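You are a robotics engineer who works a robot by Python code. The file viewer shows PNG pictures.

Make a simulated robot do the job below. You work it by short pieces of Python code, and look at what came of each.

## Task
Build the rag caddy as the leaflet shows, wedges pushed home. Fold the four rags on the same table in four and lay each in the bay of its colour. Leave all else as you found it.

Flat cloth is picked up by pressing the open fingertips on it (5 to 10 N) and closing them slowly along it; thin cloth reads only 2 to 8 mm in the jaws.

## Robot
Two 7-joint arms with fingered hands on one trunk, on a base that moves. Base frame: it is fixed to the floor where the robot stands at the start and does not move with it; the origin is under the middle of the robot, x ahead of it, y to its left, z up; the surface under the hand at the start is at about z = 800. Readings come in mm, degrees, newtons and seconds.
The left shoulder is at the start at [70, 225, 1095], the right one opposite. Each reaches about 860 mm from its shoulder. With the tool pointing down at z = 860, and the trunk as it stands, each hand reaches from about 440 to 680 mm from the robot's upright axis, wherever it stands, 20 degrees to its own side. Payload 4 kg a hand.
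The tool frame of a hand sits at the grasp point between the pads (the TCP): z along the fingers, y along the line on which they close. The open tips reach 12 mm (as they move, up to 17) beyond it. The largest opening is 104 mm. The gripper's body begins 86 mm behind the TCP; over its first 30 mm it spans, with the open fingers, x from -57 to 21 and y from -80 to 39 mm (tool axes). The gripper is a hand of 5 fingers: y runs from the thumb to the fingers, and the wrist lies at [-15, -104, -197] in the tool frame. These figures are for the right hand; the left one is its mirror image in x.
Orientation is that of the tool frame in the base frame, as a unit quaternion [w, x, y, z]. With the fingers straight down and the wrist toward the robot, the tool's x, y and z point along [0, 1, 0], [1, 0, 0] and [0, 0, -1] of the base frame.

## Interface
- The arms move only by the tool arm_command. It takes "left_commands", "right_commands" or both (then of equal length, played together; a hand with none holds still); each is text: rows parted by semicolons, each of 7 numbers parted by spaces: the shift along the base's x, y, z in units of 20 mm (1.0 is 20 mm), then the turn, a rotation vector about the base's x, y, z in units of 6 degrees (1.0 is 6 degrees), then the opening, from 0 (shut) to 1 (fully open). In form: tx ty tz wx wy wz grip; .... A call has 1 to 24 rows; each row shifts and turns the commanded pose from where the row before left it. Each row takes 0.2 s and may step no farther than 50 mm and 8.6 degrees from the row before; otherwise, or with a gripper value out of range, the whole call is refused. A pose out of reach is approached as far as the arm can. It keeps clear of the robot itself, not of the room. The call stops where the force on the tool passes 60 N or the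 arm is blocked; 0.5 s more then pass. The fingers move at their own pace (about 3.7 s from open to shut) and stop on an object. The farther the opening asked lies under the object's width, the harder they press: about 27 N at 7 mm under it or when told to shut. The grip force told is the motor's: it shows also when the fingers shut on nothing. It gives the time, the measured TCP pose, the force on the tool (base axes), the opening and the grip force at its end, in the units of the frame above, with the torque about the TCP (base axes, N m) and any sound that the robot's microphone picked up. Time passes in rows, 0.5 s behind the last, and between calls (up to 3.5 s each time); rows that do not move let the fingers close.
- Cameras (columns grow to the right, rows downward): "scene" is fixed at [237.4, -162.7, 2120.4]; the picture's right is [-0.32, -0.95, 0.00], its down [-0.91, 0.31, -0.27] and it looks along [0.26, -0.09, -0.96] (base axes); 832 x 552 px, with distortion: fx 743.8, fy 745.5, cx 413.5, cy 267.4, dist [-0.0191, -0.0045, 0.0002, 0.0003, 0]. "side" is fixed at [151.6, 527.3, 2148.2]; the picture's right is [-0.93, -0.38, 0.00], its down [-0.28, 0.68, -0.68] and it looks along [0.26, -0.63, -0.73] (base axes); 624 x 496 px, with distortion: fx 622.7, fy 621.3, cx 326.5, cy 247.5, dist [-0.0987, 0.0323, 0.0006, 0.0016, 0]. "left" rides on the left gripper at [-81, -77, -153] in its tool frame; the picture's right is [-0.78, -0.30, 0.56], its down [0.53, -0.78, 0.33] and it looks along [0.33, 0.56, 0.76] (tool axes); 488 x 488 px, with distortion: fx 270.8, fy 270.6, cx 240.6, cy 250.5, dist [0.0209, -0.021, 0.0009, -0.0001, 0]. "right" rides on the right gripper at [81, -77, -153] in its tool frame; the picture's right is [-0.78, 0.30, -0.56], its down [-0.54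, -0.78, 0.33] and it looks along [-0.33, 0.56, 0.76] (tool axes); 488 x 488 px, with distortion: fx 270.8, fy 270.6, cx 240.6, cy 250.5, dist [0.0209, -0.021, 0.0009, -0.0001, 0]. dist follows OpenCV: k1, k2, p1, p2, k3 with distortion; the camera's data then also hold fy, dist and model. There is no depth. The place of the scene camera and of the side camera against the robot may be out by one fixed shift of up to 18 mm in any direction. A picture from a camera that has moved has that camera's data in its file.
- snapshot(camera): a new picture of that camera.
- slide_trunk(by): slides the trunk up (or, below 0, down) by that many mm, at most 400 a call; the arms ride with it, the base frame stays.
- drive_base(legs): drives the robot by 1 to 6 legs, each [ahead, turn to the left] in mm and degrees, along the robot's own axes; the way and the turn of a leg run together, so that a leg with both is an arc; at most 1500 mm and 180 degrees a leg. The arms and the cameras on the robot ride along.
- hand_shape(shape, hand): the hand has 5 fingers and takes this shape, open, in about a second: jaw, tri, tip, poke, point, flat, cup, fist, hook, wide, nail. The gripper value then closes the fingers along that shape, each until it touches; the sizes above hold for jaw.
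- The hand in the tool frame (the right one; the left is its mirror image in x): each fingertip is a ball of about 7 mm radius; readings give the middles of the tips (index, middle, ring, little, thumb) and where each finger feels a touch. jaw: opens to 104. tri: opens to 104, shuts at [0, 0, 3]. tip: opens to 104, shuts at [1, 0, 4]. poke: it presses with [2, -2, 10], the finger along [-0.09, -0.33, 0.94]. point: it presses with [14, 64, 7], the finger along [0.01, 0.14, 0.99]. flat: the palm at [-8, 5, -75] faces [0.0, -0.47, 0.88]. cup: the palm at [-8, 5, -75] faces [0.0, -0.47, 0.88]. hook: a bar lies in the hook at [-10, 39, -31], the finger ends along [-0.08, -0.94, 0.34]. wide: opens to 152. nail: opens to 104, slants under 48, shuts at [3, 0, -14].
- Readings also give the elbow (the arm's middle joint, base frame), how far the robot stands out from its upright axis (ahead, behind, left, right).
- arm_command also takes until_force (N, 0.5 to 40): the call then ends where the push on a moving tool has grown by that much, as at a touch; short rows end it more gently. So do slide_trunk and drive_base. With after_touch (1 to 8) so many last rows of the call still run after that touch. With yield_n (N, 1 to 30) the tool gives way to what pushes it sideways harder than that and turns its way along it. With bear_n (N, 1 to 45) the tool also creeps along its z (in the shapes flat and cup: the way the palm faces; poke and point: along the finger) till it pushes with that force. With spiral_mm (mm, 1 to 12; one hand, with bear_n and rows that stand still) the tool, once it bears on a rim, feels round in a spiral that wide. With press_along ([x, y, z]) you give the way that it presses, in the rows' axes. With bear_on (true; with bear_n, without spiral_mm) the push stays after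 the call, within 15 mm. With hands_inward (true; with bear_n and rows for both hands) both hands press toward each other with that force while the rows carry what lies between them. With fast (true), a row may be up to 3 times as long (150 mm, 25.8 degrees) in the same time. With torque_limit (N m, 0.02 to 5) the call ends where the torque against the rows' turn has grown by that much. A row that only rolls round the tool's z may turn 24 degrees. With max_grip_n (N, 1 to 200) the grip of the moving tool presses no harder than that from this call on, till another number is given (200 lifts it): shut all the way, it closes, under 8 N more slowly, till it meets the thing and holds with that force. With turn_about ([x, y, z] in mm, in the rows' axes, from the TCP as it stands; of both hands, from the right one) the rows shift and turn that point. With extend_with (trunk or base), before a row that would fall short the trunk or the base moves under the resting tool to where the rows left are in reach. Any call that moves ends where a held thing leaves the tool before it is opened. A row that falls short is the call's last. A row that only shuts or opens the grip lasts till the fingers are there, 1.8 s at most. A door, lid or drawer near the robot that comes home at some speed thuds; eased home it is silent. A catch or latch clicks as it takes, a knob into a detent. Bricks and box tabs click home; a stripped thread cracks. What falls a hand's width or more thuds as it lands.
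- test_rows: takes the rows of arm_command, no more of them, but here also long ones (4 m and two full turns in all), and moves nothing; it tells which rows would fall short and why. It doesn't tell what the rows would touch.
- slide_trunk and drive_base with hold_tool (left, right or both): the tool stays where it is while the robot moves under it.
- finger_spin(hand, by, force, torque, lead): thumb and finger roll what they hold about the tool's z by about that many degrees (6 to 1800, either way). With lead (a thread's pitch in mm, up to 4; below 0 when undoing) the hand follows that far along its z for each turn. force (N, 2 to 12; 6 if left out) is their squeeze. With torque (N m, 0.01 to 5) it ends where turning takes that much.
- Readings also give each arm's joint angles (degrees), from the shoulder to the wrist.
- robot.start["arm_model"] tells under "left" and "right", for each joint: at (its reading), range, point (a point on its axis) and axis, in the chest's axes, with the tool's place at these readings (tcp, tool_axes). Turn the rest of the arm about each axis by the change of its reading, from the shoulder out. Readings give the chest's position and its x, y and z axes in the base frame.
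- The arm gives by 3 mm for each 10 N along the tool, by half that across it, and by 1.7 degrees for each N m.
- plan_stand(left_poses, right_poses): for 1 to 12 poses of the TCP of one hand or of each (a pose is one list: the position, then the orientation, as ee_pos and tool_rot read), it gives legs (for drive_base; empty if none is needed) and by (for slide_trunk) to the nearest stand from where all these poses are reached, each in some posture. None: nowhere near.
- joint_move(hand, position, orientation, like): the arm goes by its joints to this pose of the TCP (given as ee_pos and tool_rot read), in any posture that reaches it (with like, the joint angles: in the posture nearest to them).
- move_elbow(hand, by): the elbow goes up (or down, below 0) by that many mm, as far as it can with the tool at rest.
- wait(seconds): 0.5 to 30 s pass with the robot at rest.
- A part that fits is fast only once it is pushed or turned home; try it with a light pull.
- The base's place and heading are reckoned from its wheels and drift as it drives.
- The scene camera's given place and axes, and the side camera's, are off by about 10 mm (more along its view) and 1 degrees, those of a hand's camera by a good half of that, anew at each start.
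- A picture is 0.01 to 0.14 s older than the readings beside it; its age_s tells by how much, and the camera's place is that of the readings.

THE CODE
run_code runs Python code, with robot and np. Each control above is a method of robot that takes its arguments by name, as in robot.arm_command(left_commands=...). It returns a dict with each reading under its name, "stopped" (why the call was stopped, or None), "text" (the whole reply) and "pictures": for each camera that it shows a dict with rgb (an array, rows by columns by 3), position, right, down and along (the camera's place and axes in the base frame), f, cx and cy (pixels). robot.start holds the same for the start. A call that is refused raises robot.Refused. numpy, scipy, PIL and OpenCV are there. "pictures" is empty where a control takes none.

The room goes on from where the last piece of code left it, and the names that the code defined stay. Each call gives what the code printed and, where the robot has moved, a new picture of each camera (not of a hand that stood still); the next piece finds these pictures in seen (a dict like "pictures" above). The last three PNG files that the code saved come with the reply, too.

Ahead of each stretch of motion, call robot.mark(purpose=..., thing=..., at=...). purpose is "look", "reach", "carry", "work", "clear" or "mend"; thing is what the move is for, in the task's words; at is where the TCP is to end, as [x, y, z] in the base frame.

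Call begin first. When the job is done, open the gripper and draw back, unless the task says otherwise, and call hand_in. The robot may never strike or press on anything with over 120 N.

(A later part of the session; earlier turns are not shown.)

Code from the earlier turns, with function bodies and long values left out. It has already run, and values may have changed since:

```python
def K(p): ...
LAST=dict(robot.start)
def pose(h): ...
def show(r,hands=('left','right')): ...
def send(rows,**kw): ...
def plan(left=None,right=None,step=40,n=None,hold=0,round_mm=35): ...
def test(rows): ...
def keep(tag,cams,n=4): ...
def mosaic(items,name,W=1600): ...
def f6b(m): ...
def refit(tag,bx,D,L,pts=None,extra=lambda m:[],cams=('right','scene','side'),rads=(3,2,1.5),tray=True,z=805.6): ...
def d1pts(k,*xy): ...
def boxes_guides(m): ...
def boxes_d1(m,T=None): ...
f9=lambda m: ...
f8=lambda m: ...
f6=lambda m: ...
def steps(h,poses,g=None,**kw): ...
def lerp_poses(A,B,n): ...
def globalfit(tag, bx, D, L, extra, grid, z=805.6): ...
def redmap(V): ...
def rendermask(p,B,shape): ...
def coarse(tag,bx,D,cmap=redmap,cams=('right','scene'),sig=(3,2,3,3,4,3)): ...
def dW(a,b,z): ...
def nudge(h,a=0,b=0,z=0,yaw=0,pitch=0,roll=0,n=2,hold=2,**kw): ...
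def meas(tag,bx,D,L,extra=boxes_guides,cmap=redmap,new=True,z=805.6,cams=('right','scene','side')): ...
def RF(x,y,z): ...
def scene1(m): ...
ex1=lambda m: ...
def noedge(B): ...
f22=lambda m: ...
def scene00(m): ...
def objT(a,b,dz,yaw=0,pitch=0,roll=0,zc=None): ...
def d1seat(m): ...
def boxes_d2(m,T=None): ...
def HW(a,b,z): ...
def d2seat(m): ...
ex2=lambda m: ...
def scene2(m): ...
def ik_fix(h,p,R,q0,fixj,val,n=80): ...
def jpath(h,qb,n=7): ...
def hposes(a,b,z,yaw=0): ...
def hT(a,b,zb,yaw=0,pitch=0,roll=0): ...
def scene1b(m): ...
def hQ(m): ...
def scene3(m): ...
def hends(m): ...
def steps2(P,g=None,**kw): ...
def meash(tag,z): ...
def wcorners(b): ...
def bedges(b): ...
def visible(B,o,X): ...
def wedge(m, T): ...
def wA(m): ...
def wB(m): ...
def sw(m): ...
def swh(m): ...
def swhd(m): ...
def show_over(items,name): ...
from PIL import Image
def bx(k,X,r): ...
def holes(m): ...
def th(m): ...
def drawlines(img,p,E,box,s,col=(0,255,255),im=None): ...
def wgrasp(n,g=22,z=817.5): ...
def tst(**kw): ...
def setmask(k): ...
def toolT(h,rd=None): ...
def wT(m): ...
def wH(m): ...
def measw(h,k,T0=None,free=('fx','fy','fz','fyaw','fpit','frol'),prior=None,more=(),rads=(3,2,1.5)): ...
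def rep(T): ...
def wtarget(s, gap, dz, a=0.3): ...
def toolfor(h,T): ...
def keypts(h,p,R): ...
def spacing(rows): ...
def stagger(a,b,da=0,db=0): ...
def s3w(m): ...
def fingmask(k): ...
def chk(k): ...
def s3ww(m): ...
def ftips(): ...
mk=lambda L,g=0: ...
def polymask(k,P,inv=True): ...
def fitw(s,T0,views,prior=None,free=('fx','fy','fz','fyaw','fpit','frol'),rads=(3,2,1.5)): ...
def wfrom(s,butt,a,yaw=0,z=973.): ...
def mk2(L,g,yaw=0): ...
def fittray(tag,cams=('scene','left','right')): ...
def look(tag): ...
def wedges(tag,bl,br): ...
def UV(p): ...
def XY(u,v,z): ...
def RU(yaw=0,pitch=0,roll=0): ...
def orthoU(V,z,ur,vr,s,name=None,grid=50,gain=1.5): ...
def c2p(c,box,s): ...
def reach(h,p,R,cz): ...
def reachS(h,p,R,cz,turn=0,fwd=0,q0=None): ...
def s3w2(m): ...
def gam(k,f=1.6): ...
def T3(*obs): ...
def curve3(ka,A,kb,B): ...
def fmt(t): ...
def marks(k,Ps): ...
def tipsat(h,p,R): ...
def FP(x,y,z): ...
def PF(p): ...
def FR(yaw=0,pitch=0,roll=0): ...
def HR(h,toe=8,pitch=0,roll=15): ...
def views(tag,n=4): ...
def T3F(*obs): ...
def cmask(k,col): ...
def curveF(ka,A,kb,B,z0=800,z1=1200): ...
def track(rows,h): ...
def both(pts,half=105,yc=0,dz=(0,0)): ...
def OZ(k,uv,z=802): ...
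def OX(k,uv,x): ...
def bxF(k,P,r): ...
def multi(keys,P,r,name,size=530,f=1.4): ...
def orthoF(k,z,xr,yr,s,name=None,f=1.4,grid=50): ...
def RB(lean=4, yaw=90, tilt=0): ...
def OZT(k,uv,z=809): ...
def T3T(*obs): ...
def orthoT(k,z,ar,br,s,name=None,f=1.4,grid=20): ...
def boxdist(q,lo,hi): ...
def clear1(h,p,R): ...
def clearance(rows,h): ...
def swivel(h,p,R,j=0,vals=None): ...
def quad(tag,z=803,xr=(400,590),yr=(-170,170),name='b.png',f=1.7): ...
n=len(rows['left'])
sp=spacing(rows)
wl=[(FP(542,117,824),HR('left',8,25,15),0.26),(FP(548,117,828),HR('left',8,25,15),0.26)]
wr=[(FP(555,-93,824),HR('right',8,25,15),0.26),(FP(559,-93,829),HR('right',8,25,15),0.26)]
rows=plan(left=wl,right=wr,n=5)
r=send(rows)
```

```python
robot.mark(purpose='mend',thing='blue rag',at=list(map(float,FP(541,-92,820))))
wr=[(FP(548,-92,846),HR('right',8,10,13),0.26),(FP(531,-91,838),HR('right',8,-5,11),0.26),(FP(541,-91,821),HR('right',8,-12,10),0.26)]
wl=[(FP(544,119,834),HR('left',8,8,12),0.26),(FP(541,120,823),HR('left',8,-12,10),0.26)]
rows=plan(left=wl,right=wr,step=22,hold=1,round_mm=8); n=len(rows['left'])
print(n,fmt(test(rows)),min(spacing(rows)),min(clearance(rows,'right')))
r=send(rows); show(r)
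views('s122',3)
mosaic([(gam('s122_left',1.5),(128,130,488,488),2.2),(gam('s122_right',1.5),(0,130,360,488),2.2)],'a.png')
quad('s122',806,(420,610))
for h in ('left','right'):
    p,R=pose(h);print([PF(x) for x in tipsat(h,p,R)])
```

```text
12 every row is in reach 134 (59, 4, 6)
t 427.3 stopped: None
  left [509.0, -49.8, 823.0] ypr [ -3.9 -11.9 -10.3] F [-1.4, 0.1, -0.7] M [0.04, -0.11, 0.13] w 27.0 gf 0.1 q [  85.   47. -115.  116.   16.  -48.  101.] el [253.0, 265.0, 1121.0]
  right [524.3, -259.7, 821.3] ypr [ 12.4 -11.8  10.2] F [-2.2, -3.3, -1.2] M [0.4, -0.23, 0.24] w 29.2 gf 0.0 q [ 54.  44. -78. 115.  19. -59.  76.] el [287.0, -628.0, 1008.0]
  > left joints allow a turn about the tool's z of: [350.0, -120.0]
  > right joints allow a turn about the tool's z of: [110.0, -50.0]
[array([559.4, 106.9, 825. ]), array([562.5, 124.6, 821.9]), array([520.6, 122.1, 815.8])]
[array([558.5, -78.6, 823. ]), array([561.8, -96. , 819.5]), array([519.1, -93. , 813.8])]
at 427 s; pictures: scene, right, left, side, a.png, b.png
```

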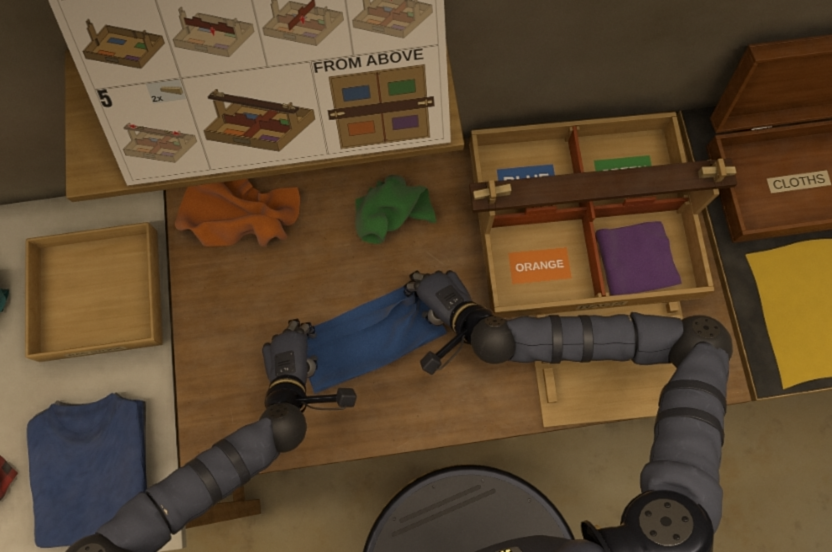

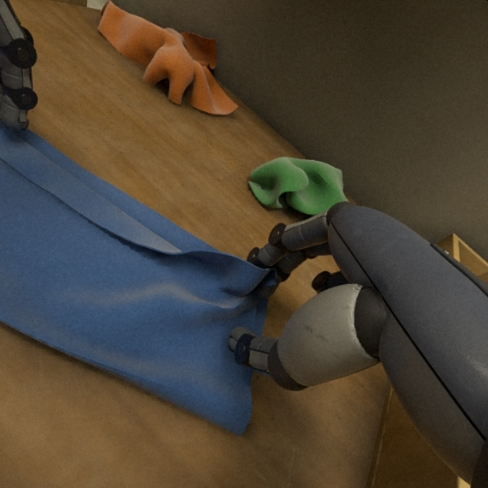

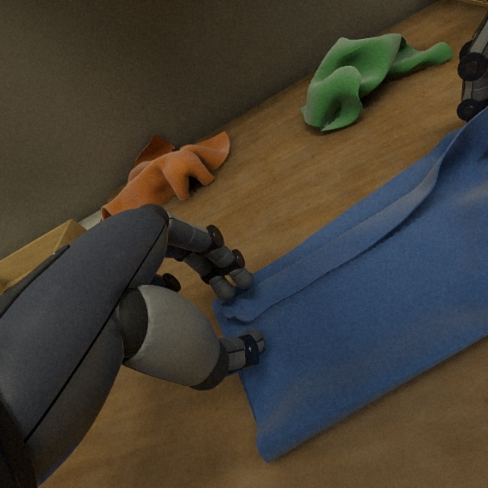

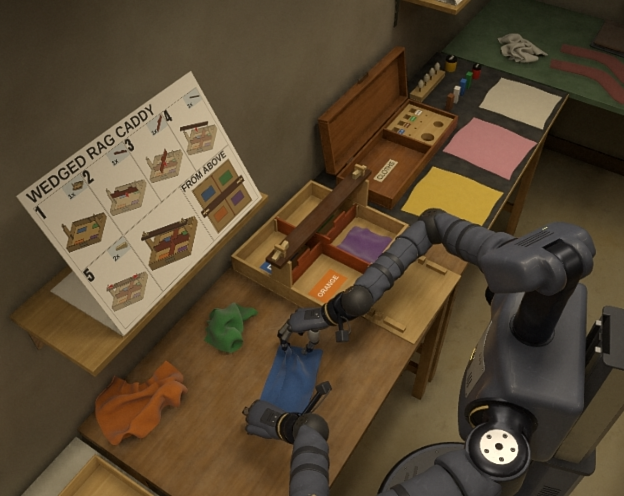

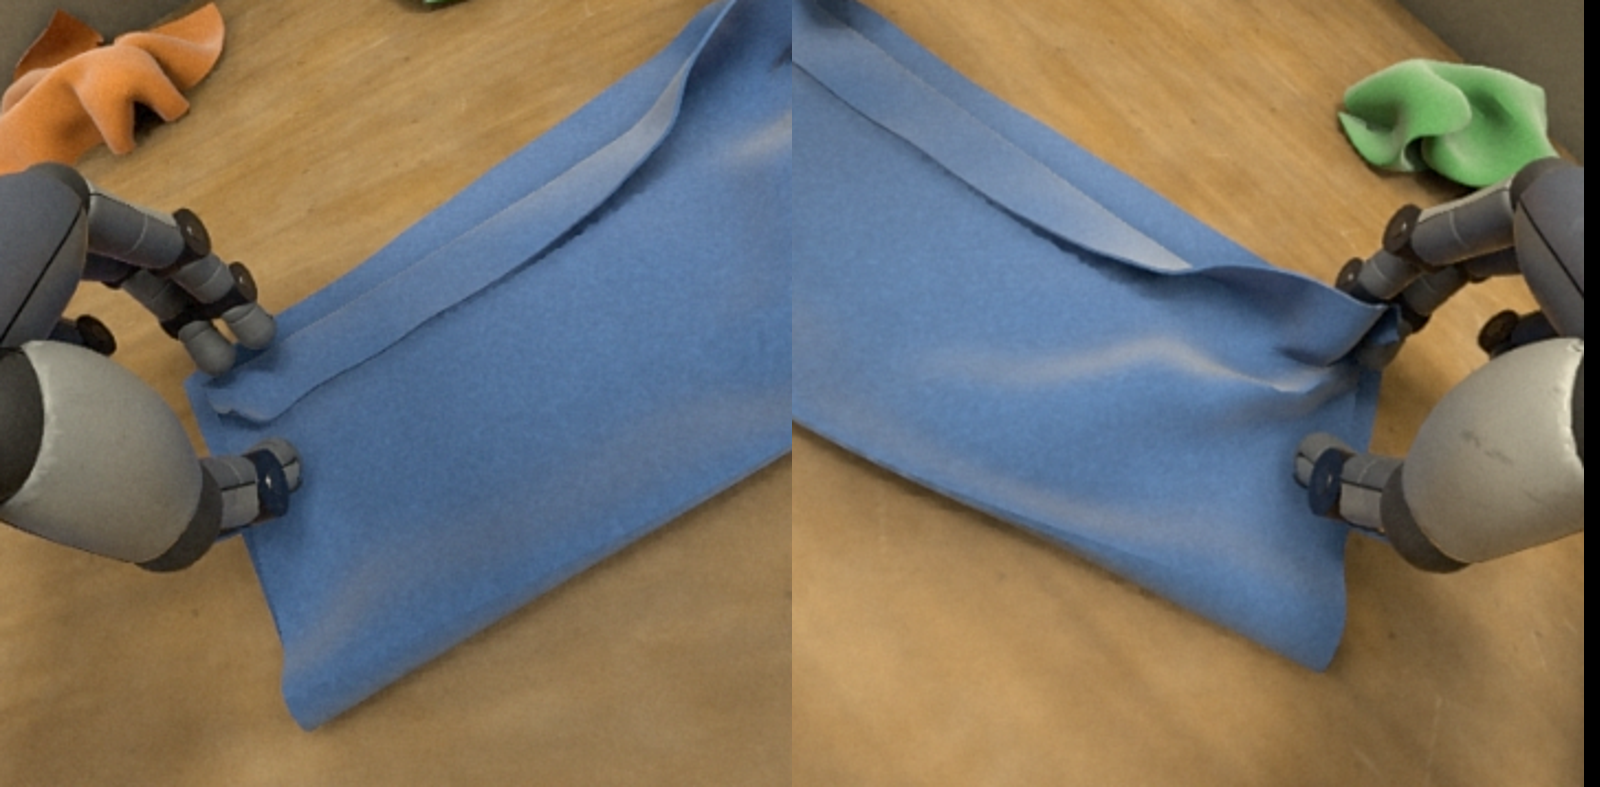

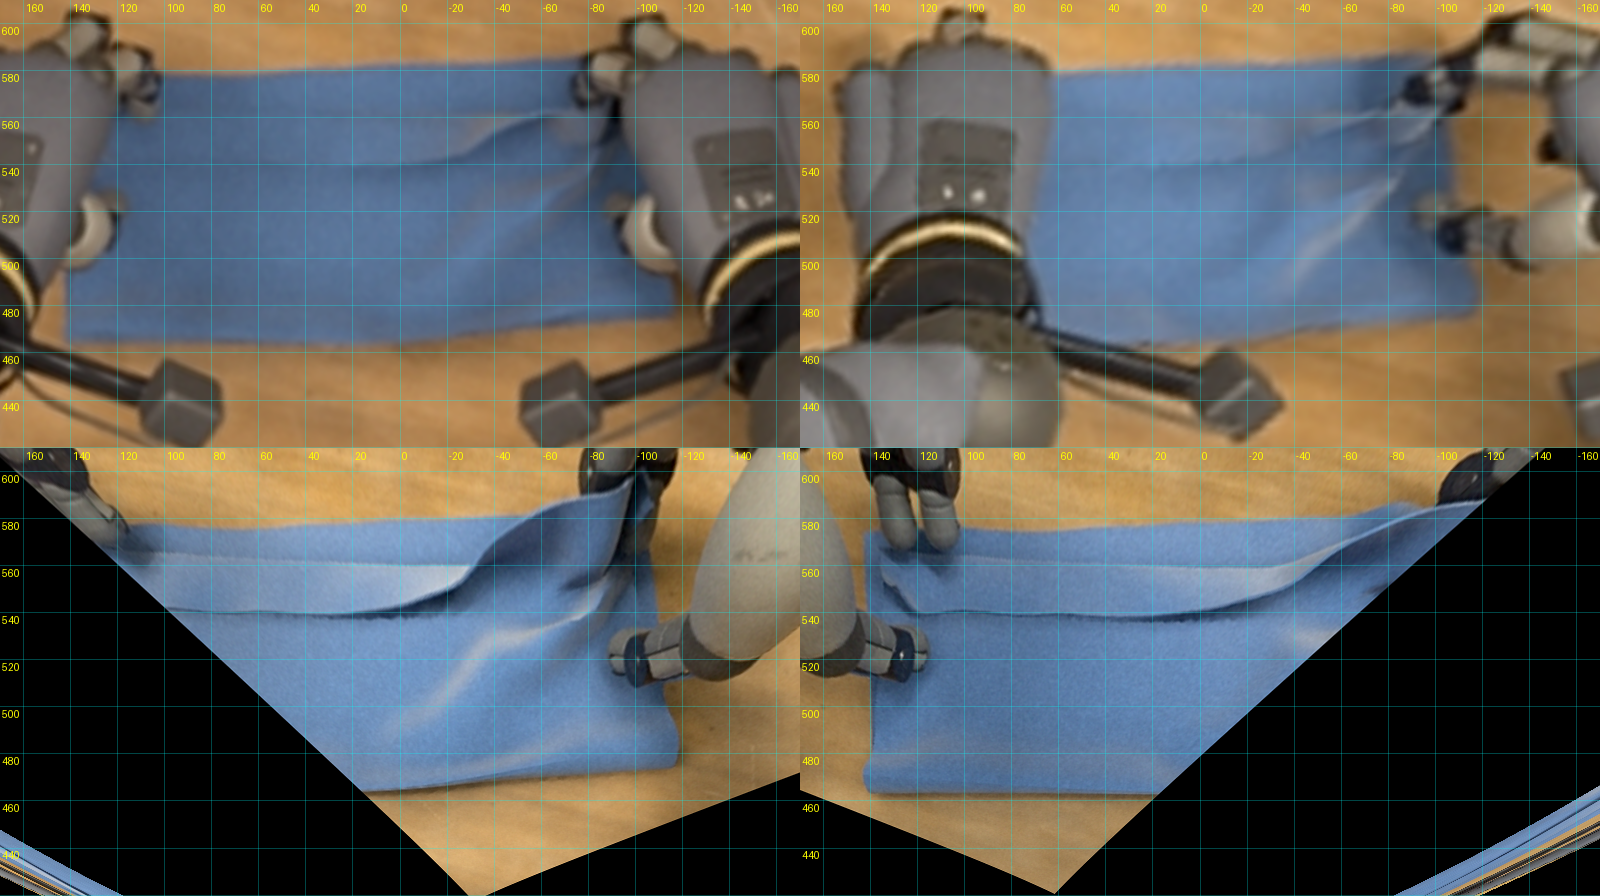

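```python
import inspect
views('s123')
quad('s123',z=806,xr=(430,620),yr=(-170,190))
Image.fromarray(np.hstack([gam('s123_left',1.5),gam('s123_right',1.5)])).resize((1600,800),Image.LANCZOS).save('c.png')
Image.fromarray(gam('s123_scene',1.3)).resize((1664,1104),Image.LANCZOS).save('a.png')
print(PF(pose('left')[0]),PF(pose('right')[0]))
```

```text
[540.5 119.5 823. ] [540.  -90.9 821.3]
at 427 s; pictures: b.png, c.png, a.png
```

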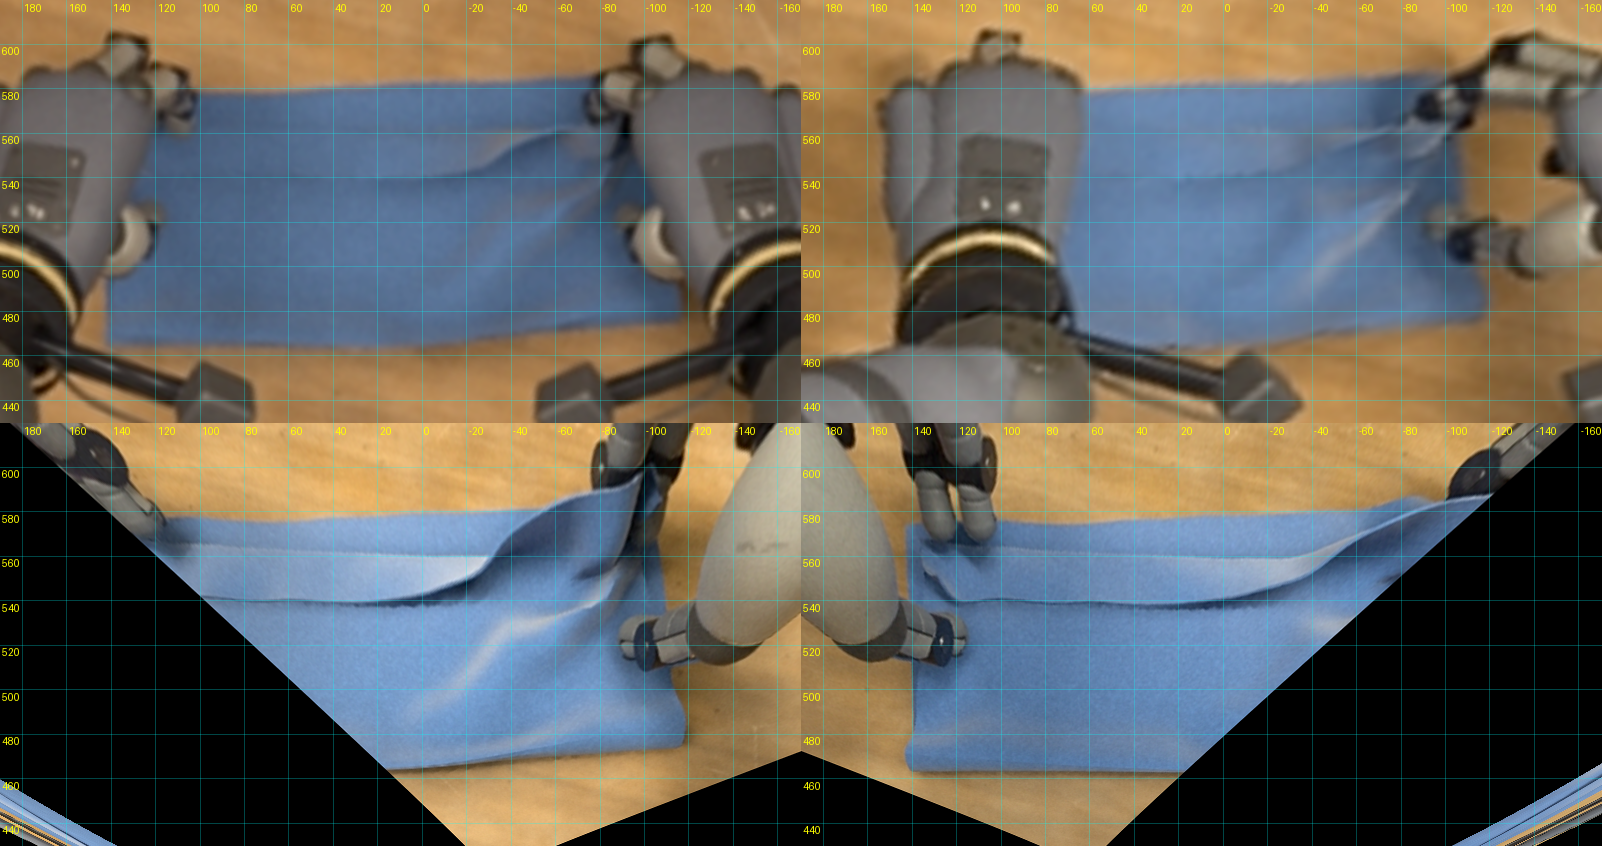

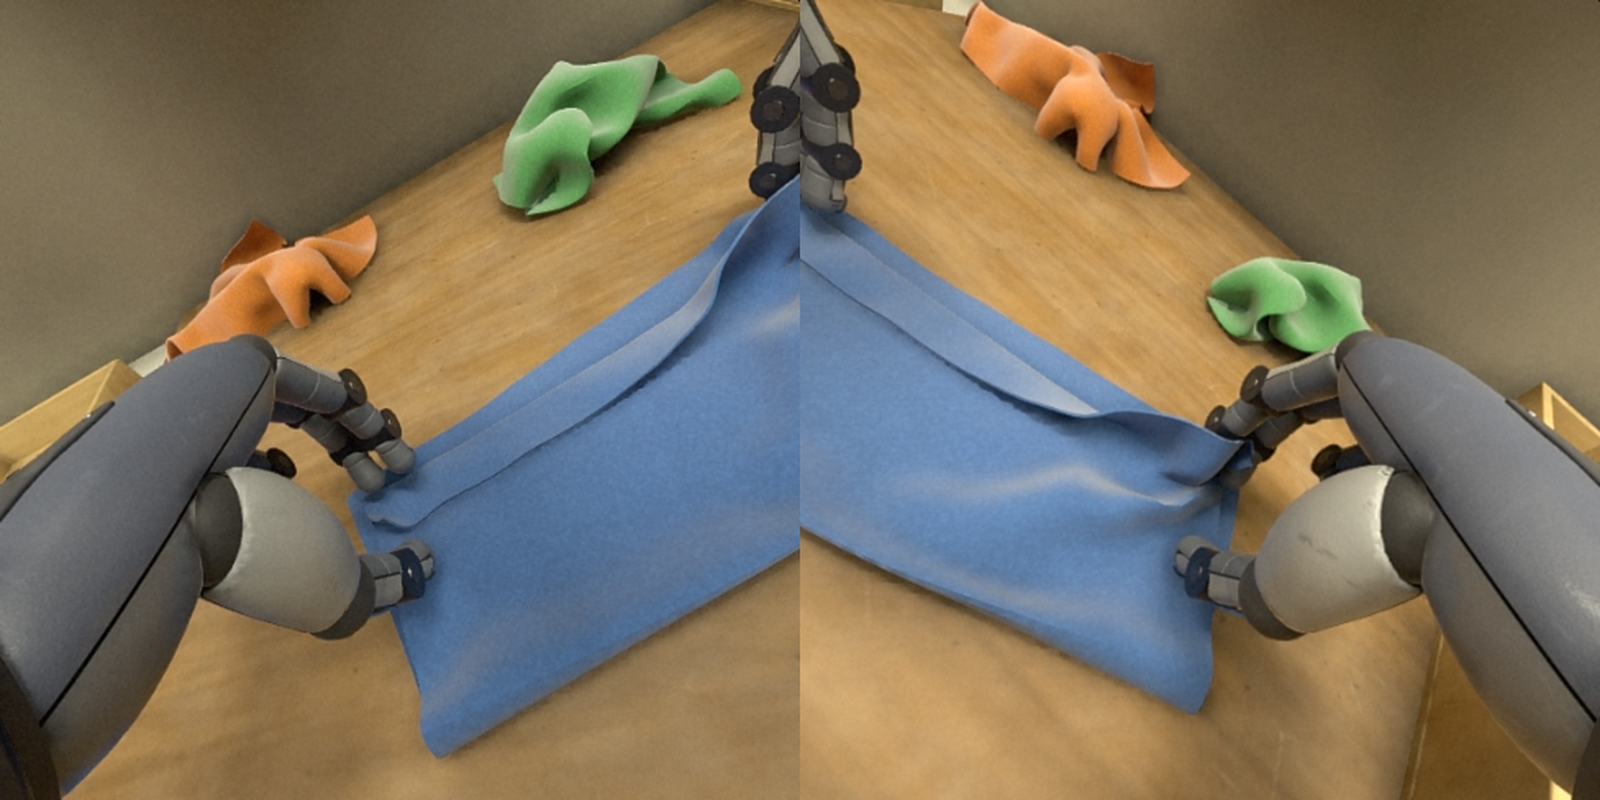

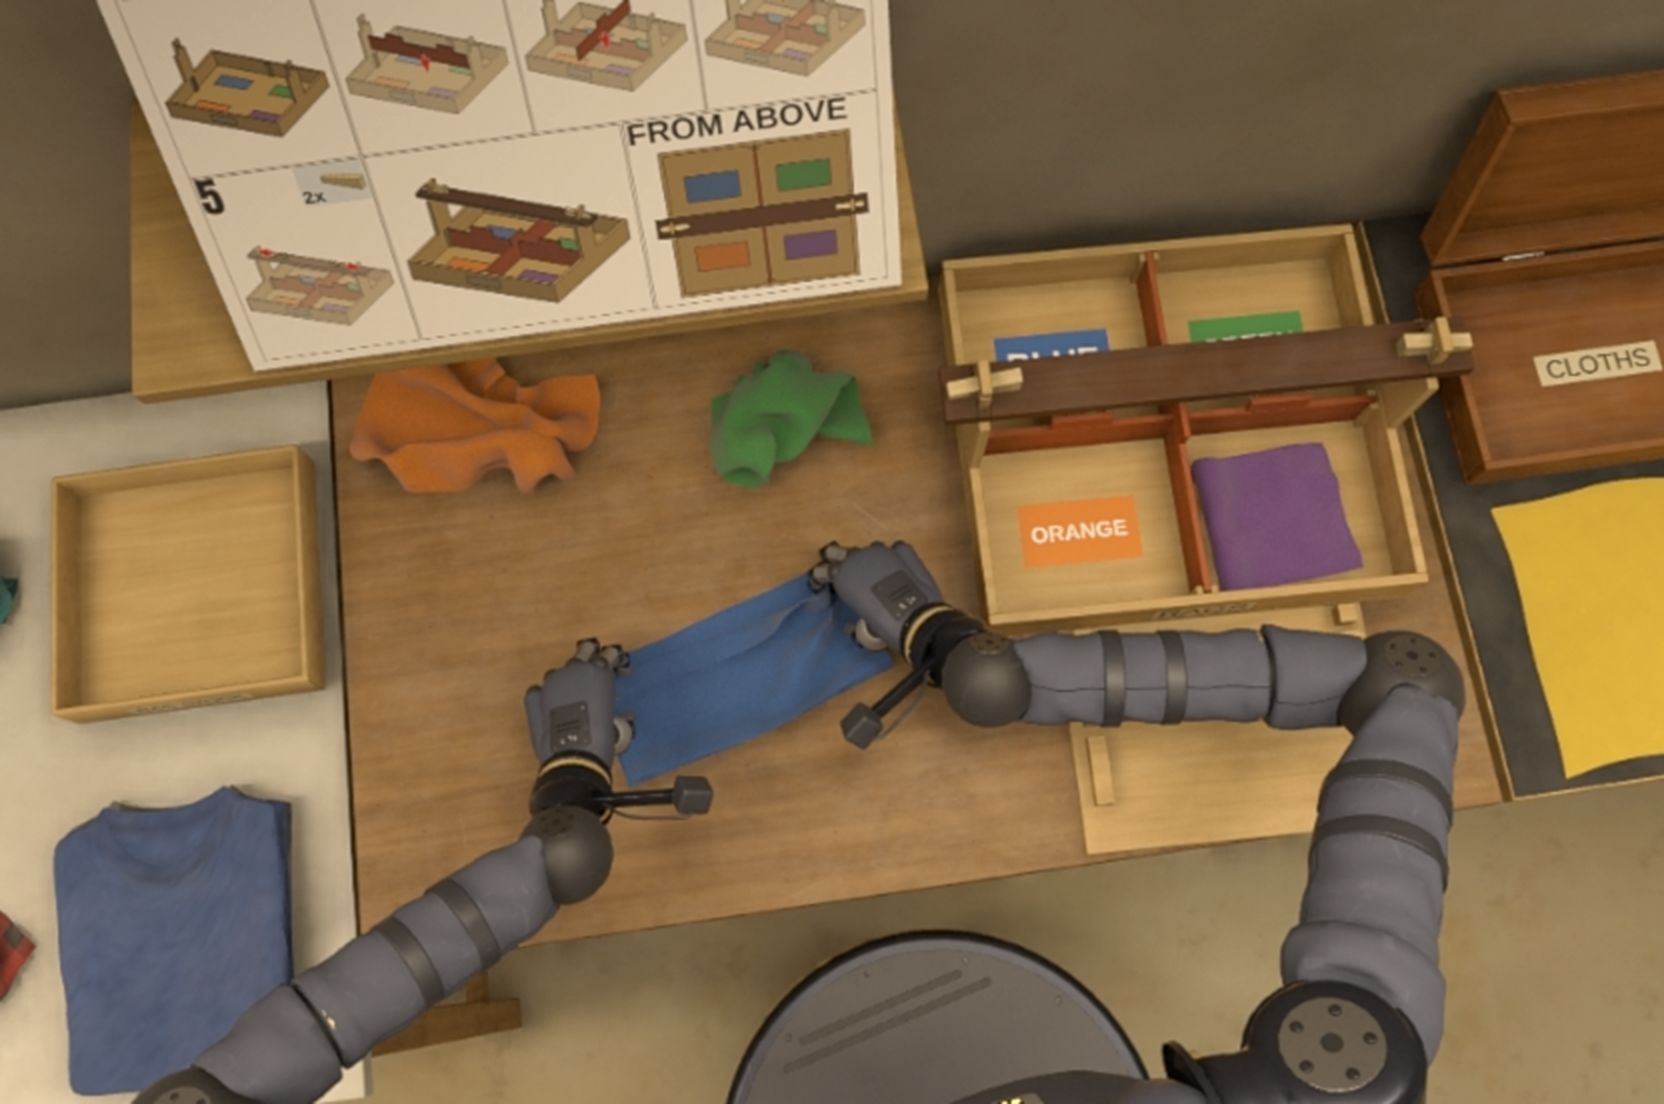

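```python
p,R=pose('right')
print(LAST['right_fingertips'])
robot.mark(purpose="mend",thing="blue rag",at=[float(x) for x in np.round(p+R[:,1]*18+[0,0,-6])])
r=send({'right':[[0,0,-0.15,0,0,0,0.26],[0,0,-0.12,0,0,0,0.26],[0,0,0,0,0,0,0.26],[0,0,0,0,0,0,0.26]]},bear_n=4)
show(r,['right'])
d=R[:,1]*17.7/7/20
rows=[[d[0],d[1],d[2],0,0,0,0.26+0.34*(i+1)/7] for i in range(7)]
r=send({'right':rows},bear_n=4); show(r,['right']); print(r['right_fingertips'])
views('s124')
quad('s124',z=806,xr=(430,620),yr=(-170,190))
Image.fromarray(np.hstack([gam('s124_left',1.5),gam('s124_right',1.5)])).resize((1600,800),Image.LANCZOS).save('c.png')
```

```text
[[9.0, 20.0, 4.1], [-9.0, 20.1, 4.5], [-24.6, -6.6, -55.2], [-36.0, -8.6, -61.6], [0.3, -22.1, 3.2]]
t 428.7 stopped: None
  right [524.7, -259.0, 814.5] ypr [ 12.4 -11.8  10.2] F [-0.3, -2.3, -0.5] M [0.32, -0.05, 0.22] w 20.9 gf 2.5 q [ 53.  44. -78. 114.  18. -58.  76.] el [286.0, -627.0, 1004.0]
  > left_mean force: [-1.52, 0.28, -1.35]
  > right_mean force: [-0.94, -1.4, 0.91]
  > right joints allow a turn about the tool's z of: [120.0, -50.0]
t 431.0 stopped: None
  right [542.4, -254.8, 821.7] ypr [ 12.4 -11.5  10.1] F [-1.2, -1.3, 6.2] M [0.06, 0.08, 0.06] w 67.0 gf 0.1 q [ 55.  42. -77. 111.  21. -58.  74.] el [295.0, -619.0, 1008.0]
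  > right joints allow a turn about the tool's z of: [120.0, -40.0]
[[9.1, 37.6, 4.3], [-7.1, 38.1, 4.0], [-24.6, -7.6, -54.9], [-36.2, -8.4, -61.3], [-0.1, -44.9, 2.3]]
at 431 s; pictures: scene, right, side, b.png, c.png
```

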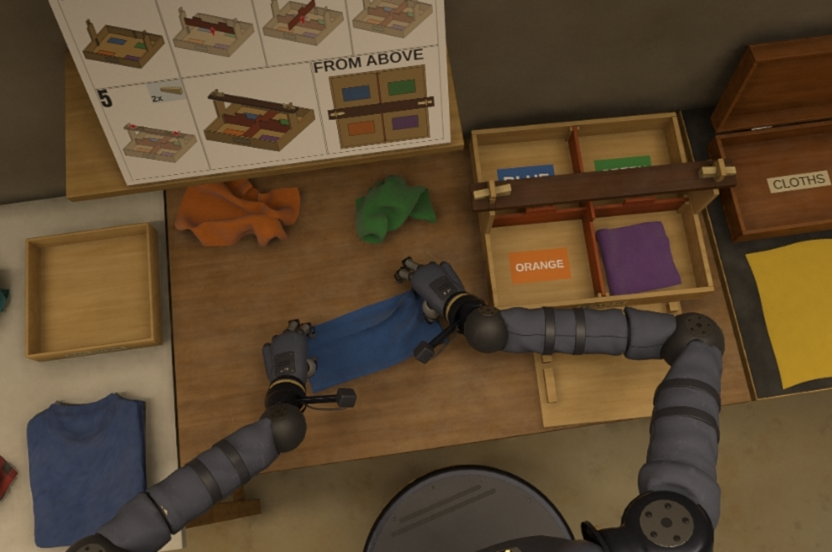

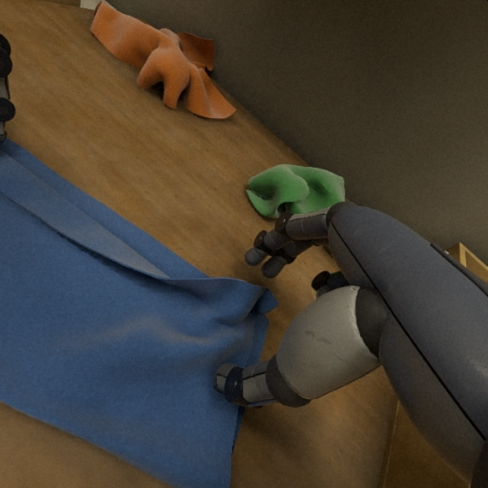

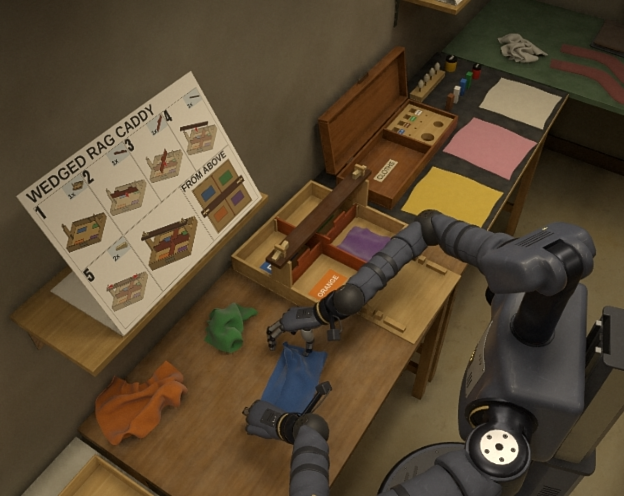

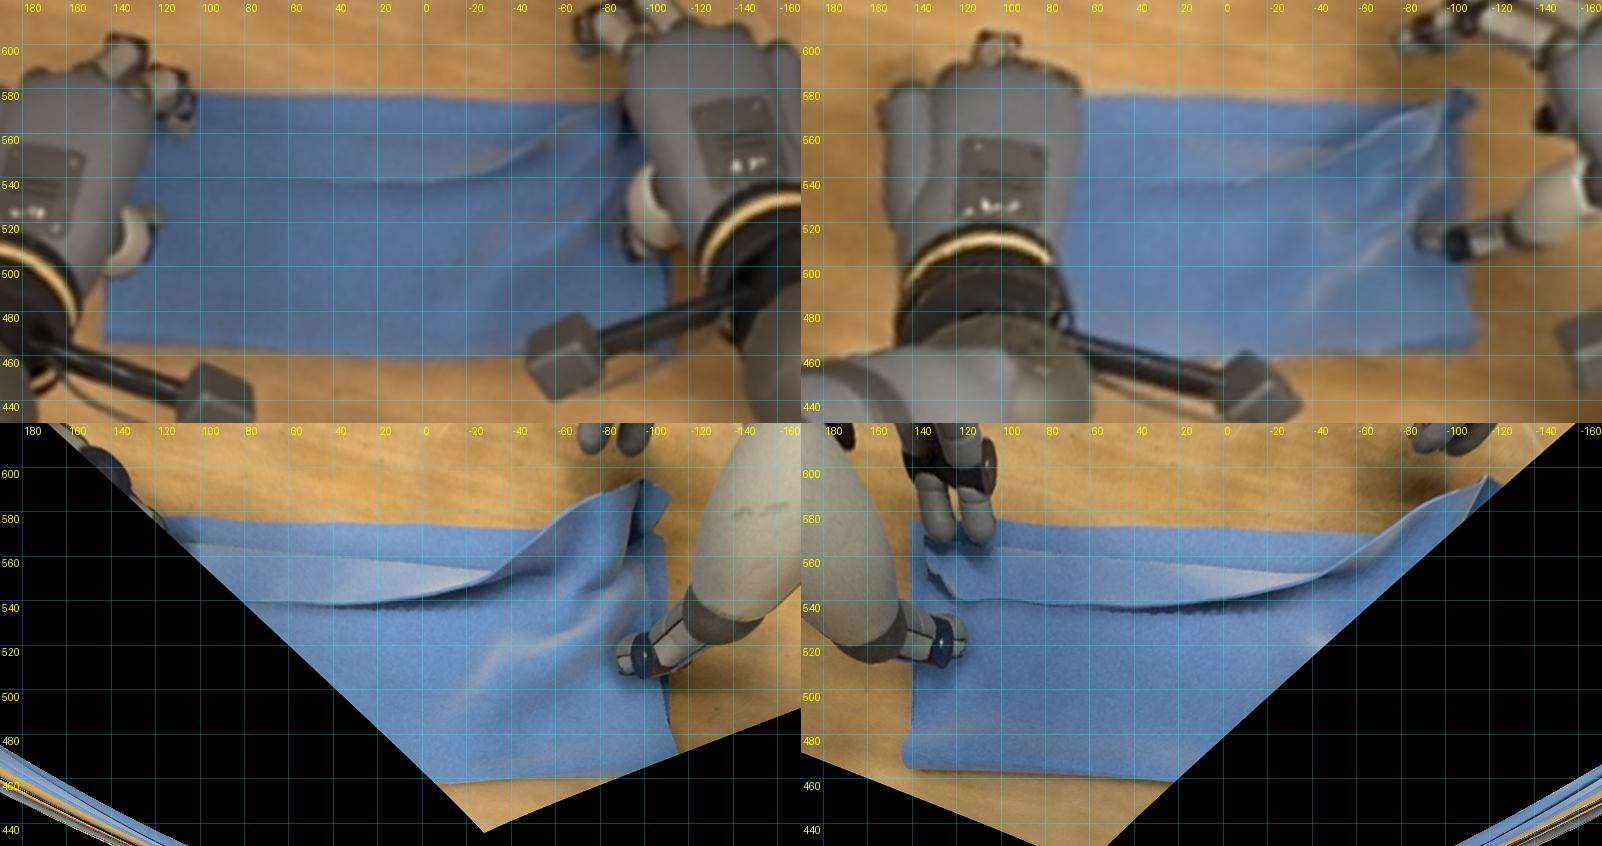

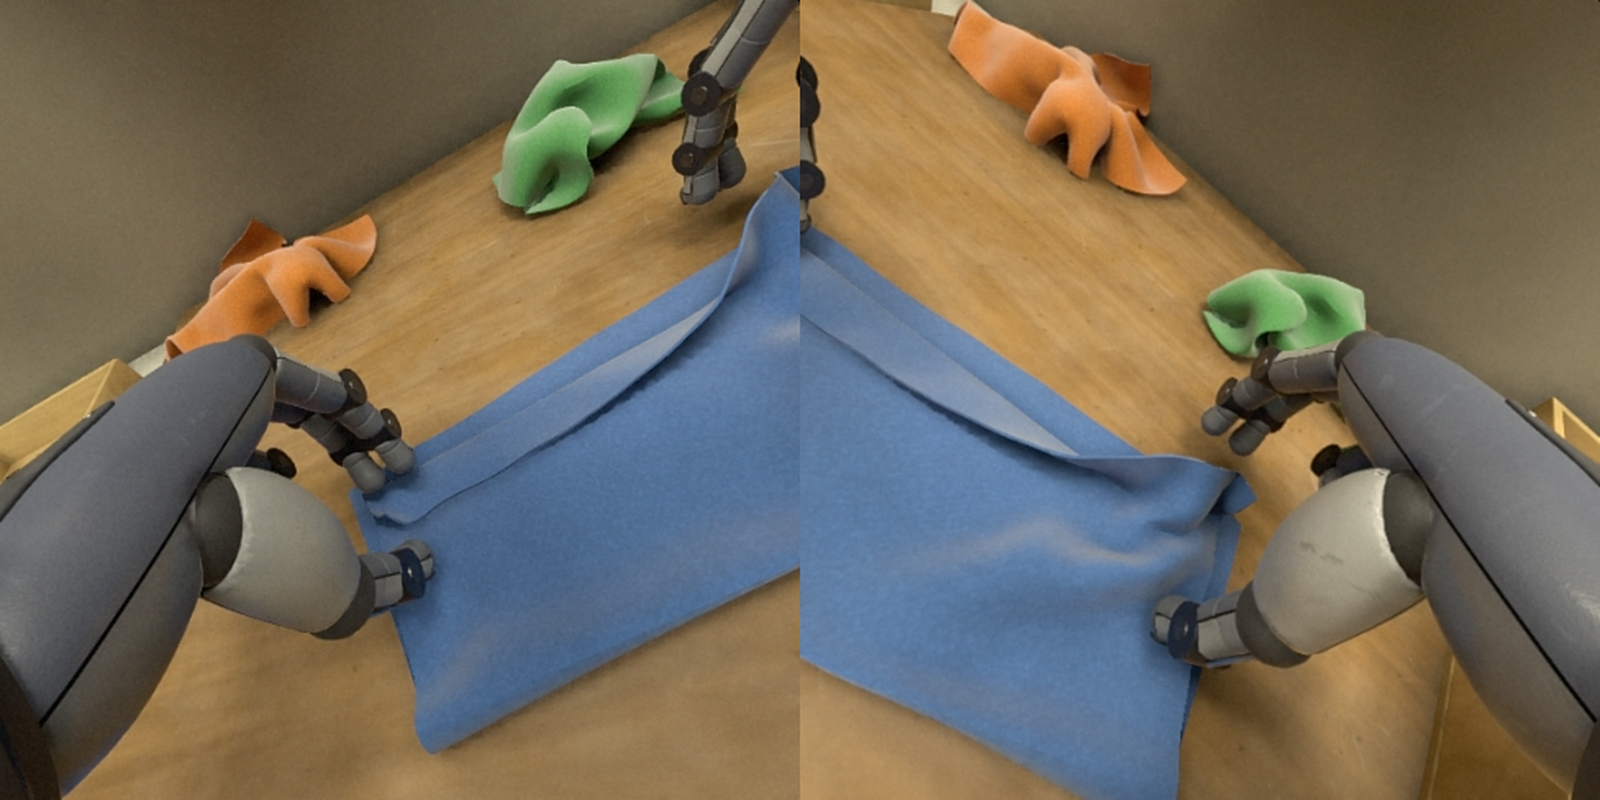

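```python
R=HR('left',8,-12,10)
w=[(FP(545,100,819),R,0.26),(FP(560,100,818.7),R,0.26),(FP(600,100,819),R,0.26),(FP(616,100,832),R,0.26)]
rows=plan(left=w,step=10,round_mm=6)
print(len(rows['left']),test(rows))
robot.mark(purpose="work",thing="blue rag",at=[float(x) for x in np.round(w[-1][0])])
r=send(rows); show(r)
views('s125')
quad('s125',z=806,xr=(430,620),yr=(-170,190))
Image.fromarray(np.hstack([gam('s125_left',1.5),gam('s125_right',1.5)])).resize((1600,800),Image.LANCZOS).save('c.png')
```

```text
12 every row is in reach
left fingertips at the last pose, as now bent (base frame): [[607.0, -74.0, 834.0], [608.0, -57.0, 831.0], [571.0, -28.0, 879.0], [570.0, -15.0, 884.0], [566.0, -63.0, 824.0]]
t 433.9 stopped: None
  left [586.2, -63.1, 832.4] ypr [ -3.5 -12.   -9.8] F [-1.7, -0.3, -1.9] M [-0.32, -0.33, 0.21] w 27.0 gf 0.0 q [  88.   37. -116.  100.   26.  -41.   96.] el [291.0, 225.0, 1135.0]
  right [541.5, -254.8, 821.1] ypr [ 12.4 -11.5  10.3] F [-2.7, -1.3, 4.1] M [0.22, -0.09, 0.05] w 61.6 gf 0.0 q [ 55.  42. -77. 111.  21. -58.  74.] el [295.0, -619.0, 1007.0]
  > left joints allow a turn about the tool's z of: [360.0, -140.0]
at 434 s; pictures: scene, right, left, side, b.png, c.png
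```

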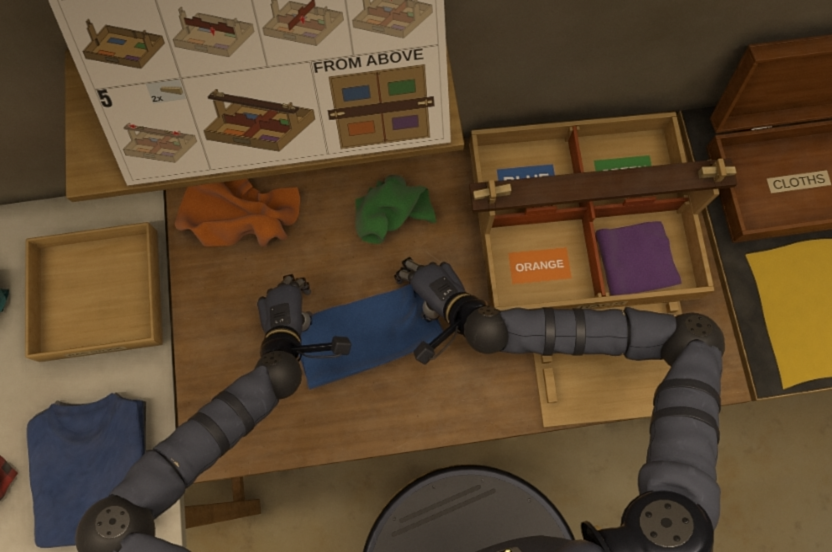

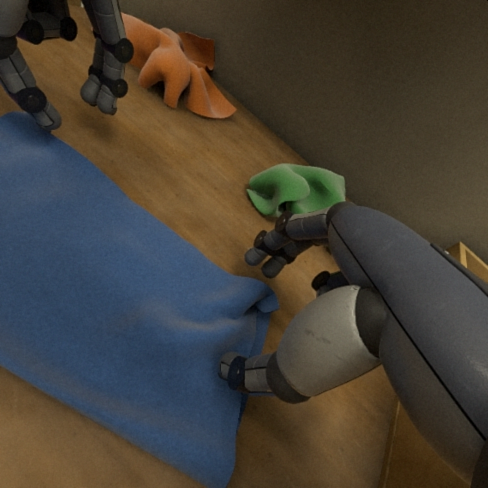

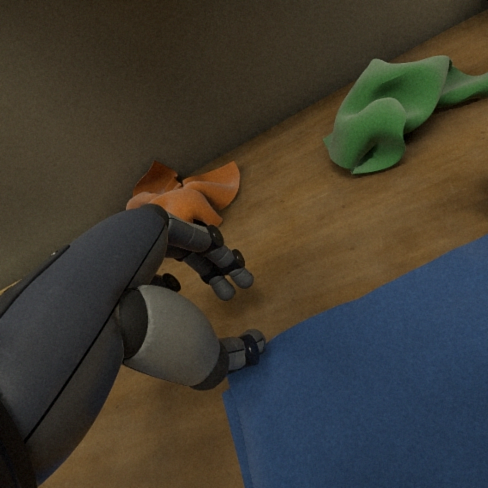

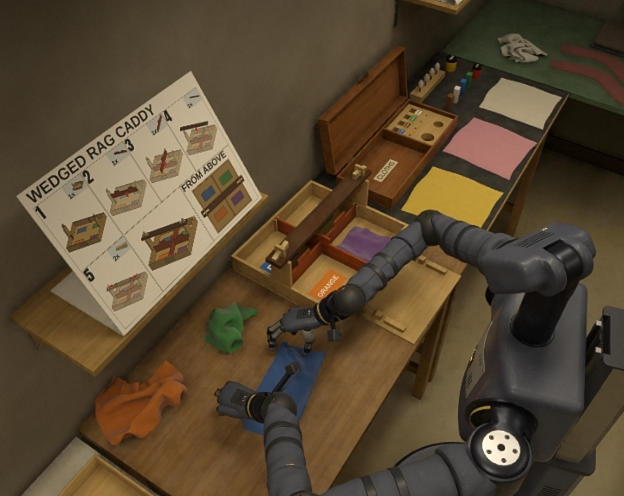

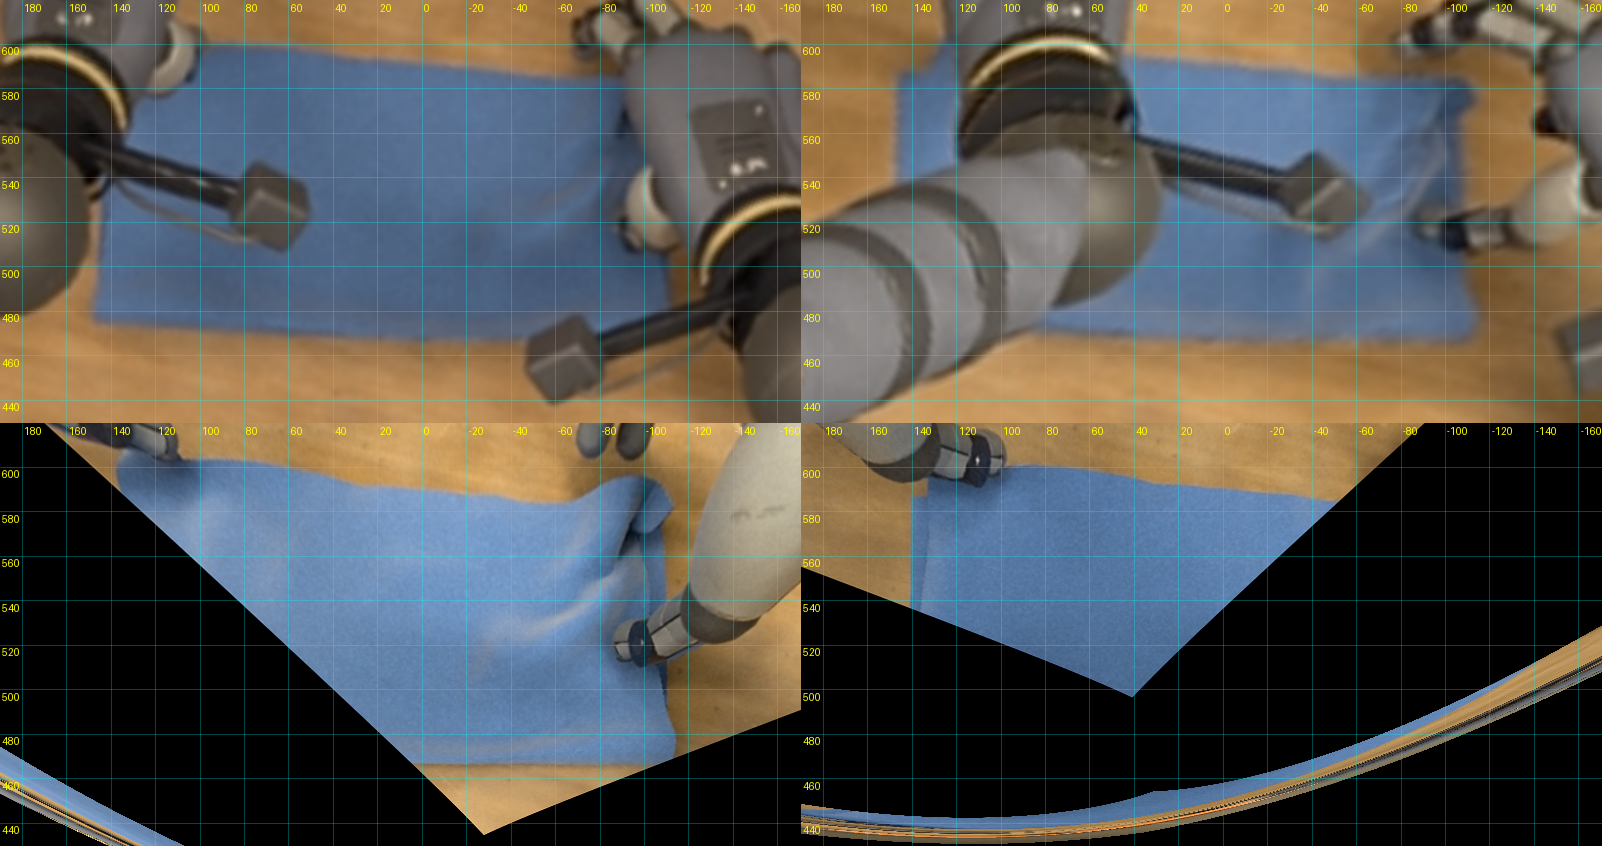

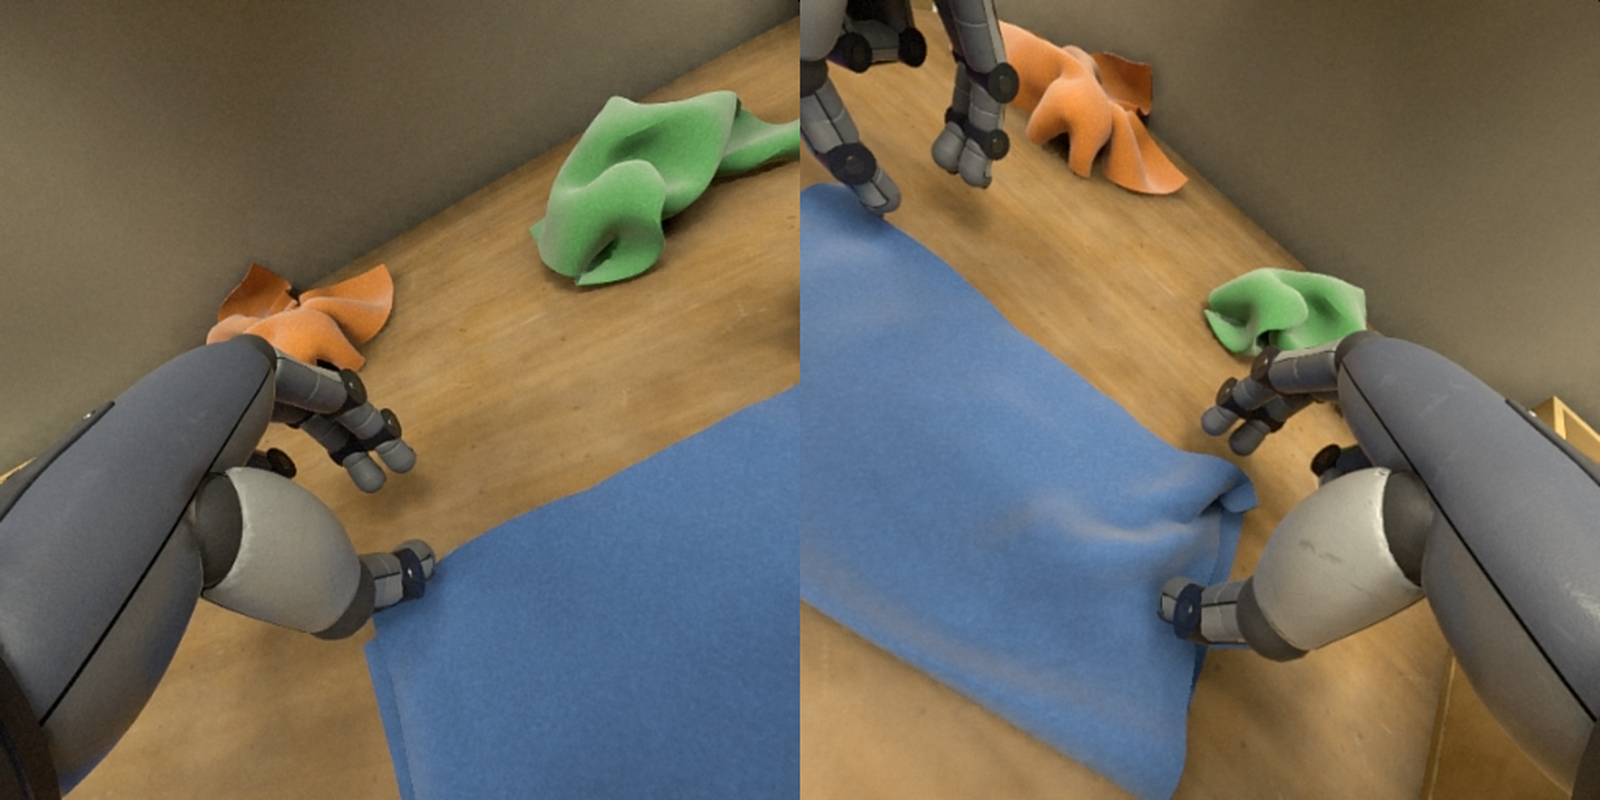

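```python
views('s126',8)
multi(['s126_right','s126_side','s126_scene'],(560,-90,808),60,'a.png',f=1.7)
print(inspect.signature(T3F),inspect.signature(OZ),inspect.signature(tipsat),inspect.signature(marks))
print(PF(pose('right')[0]))
```

```text
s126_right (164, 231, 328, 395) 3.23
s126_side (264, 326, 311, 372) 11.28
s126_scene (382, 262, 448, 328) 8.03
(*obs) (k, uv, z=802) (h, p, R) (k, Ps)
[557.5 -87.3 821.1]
at 434 s; pictures: a.png
```

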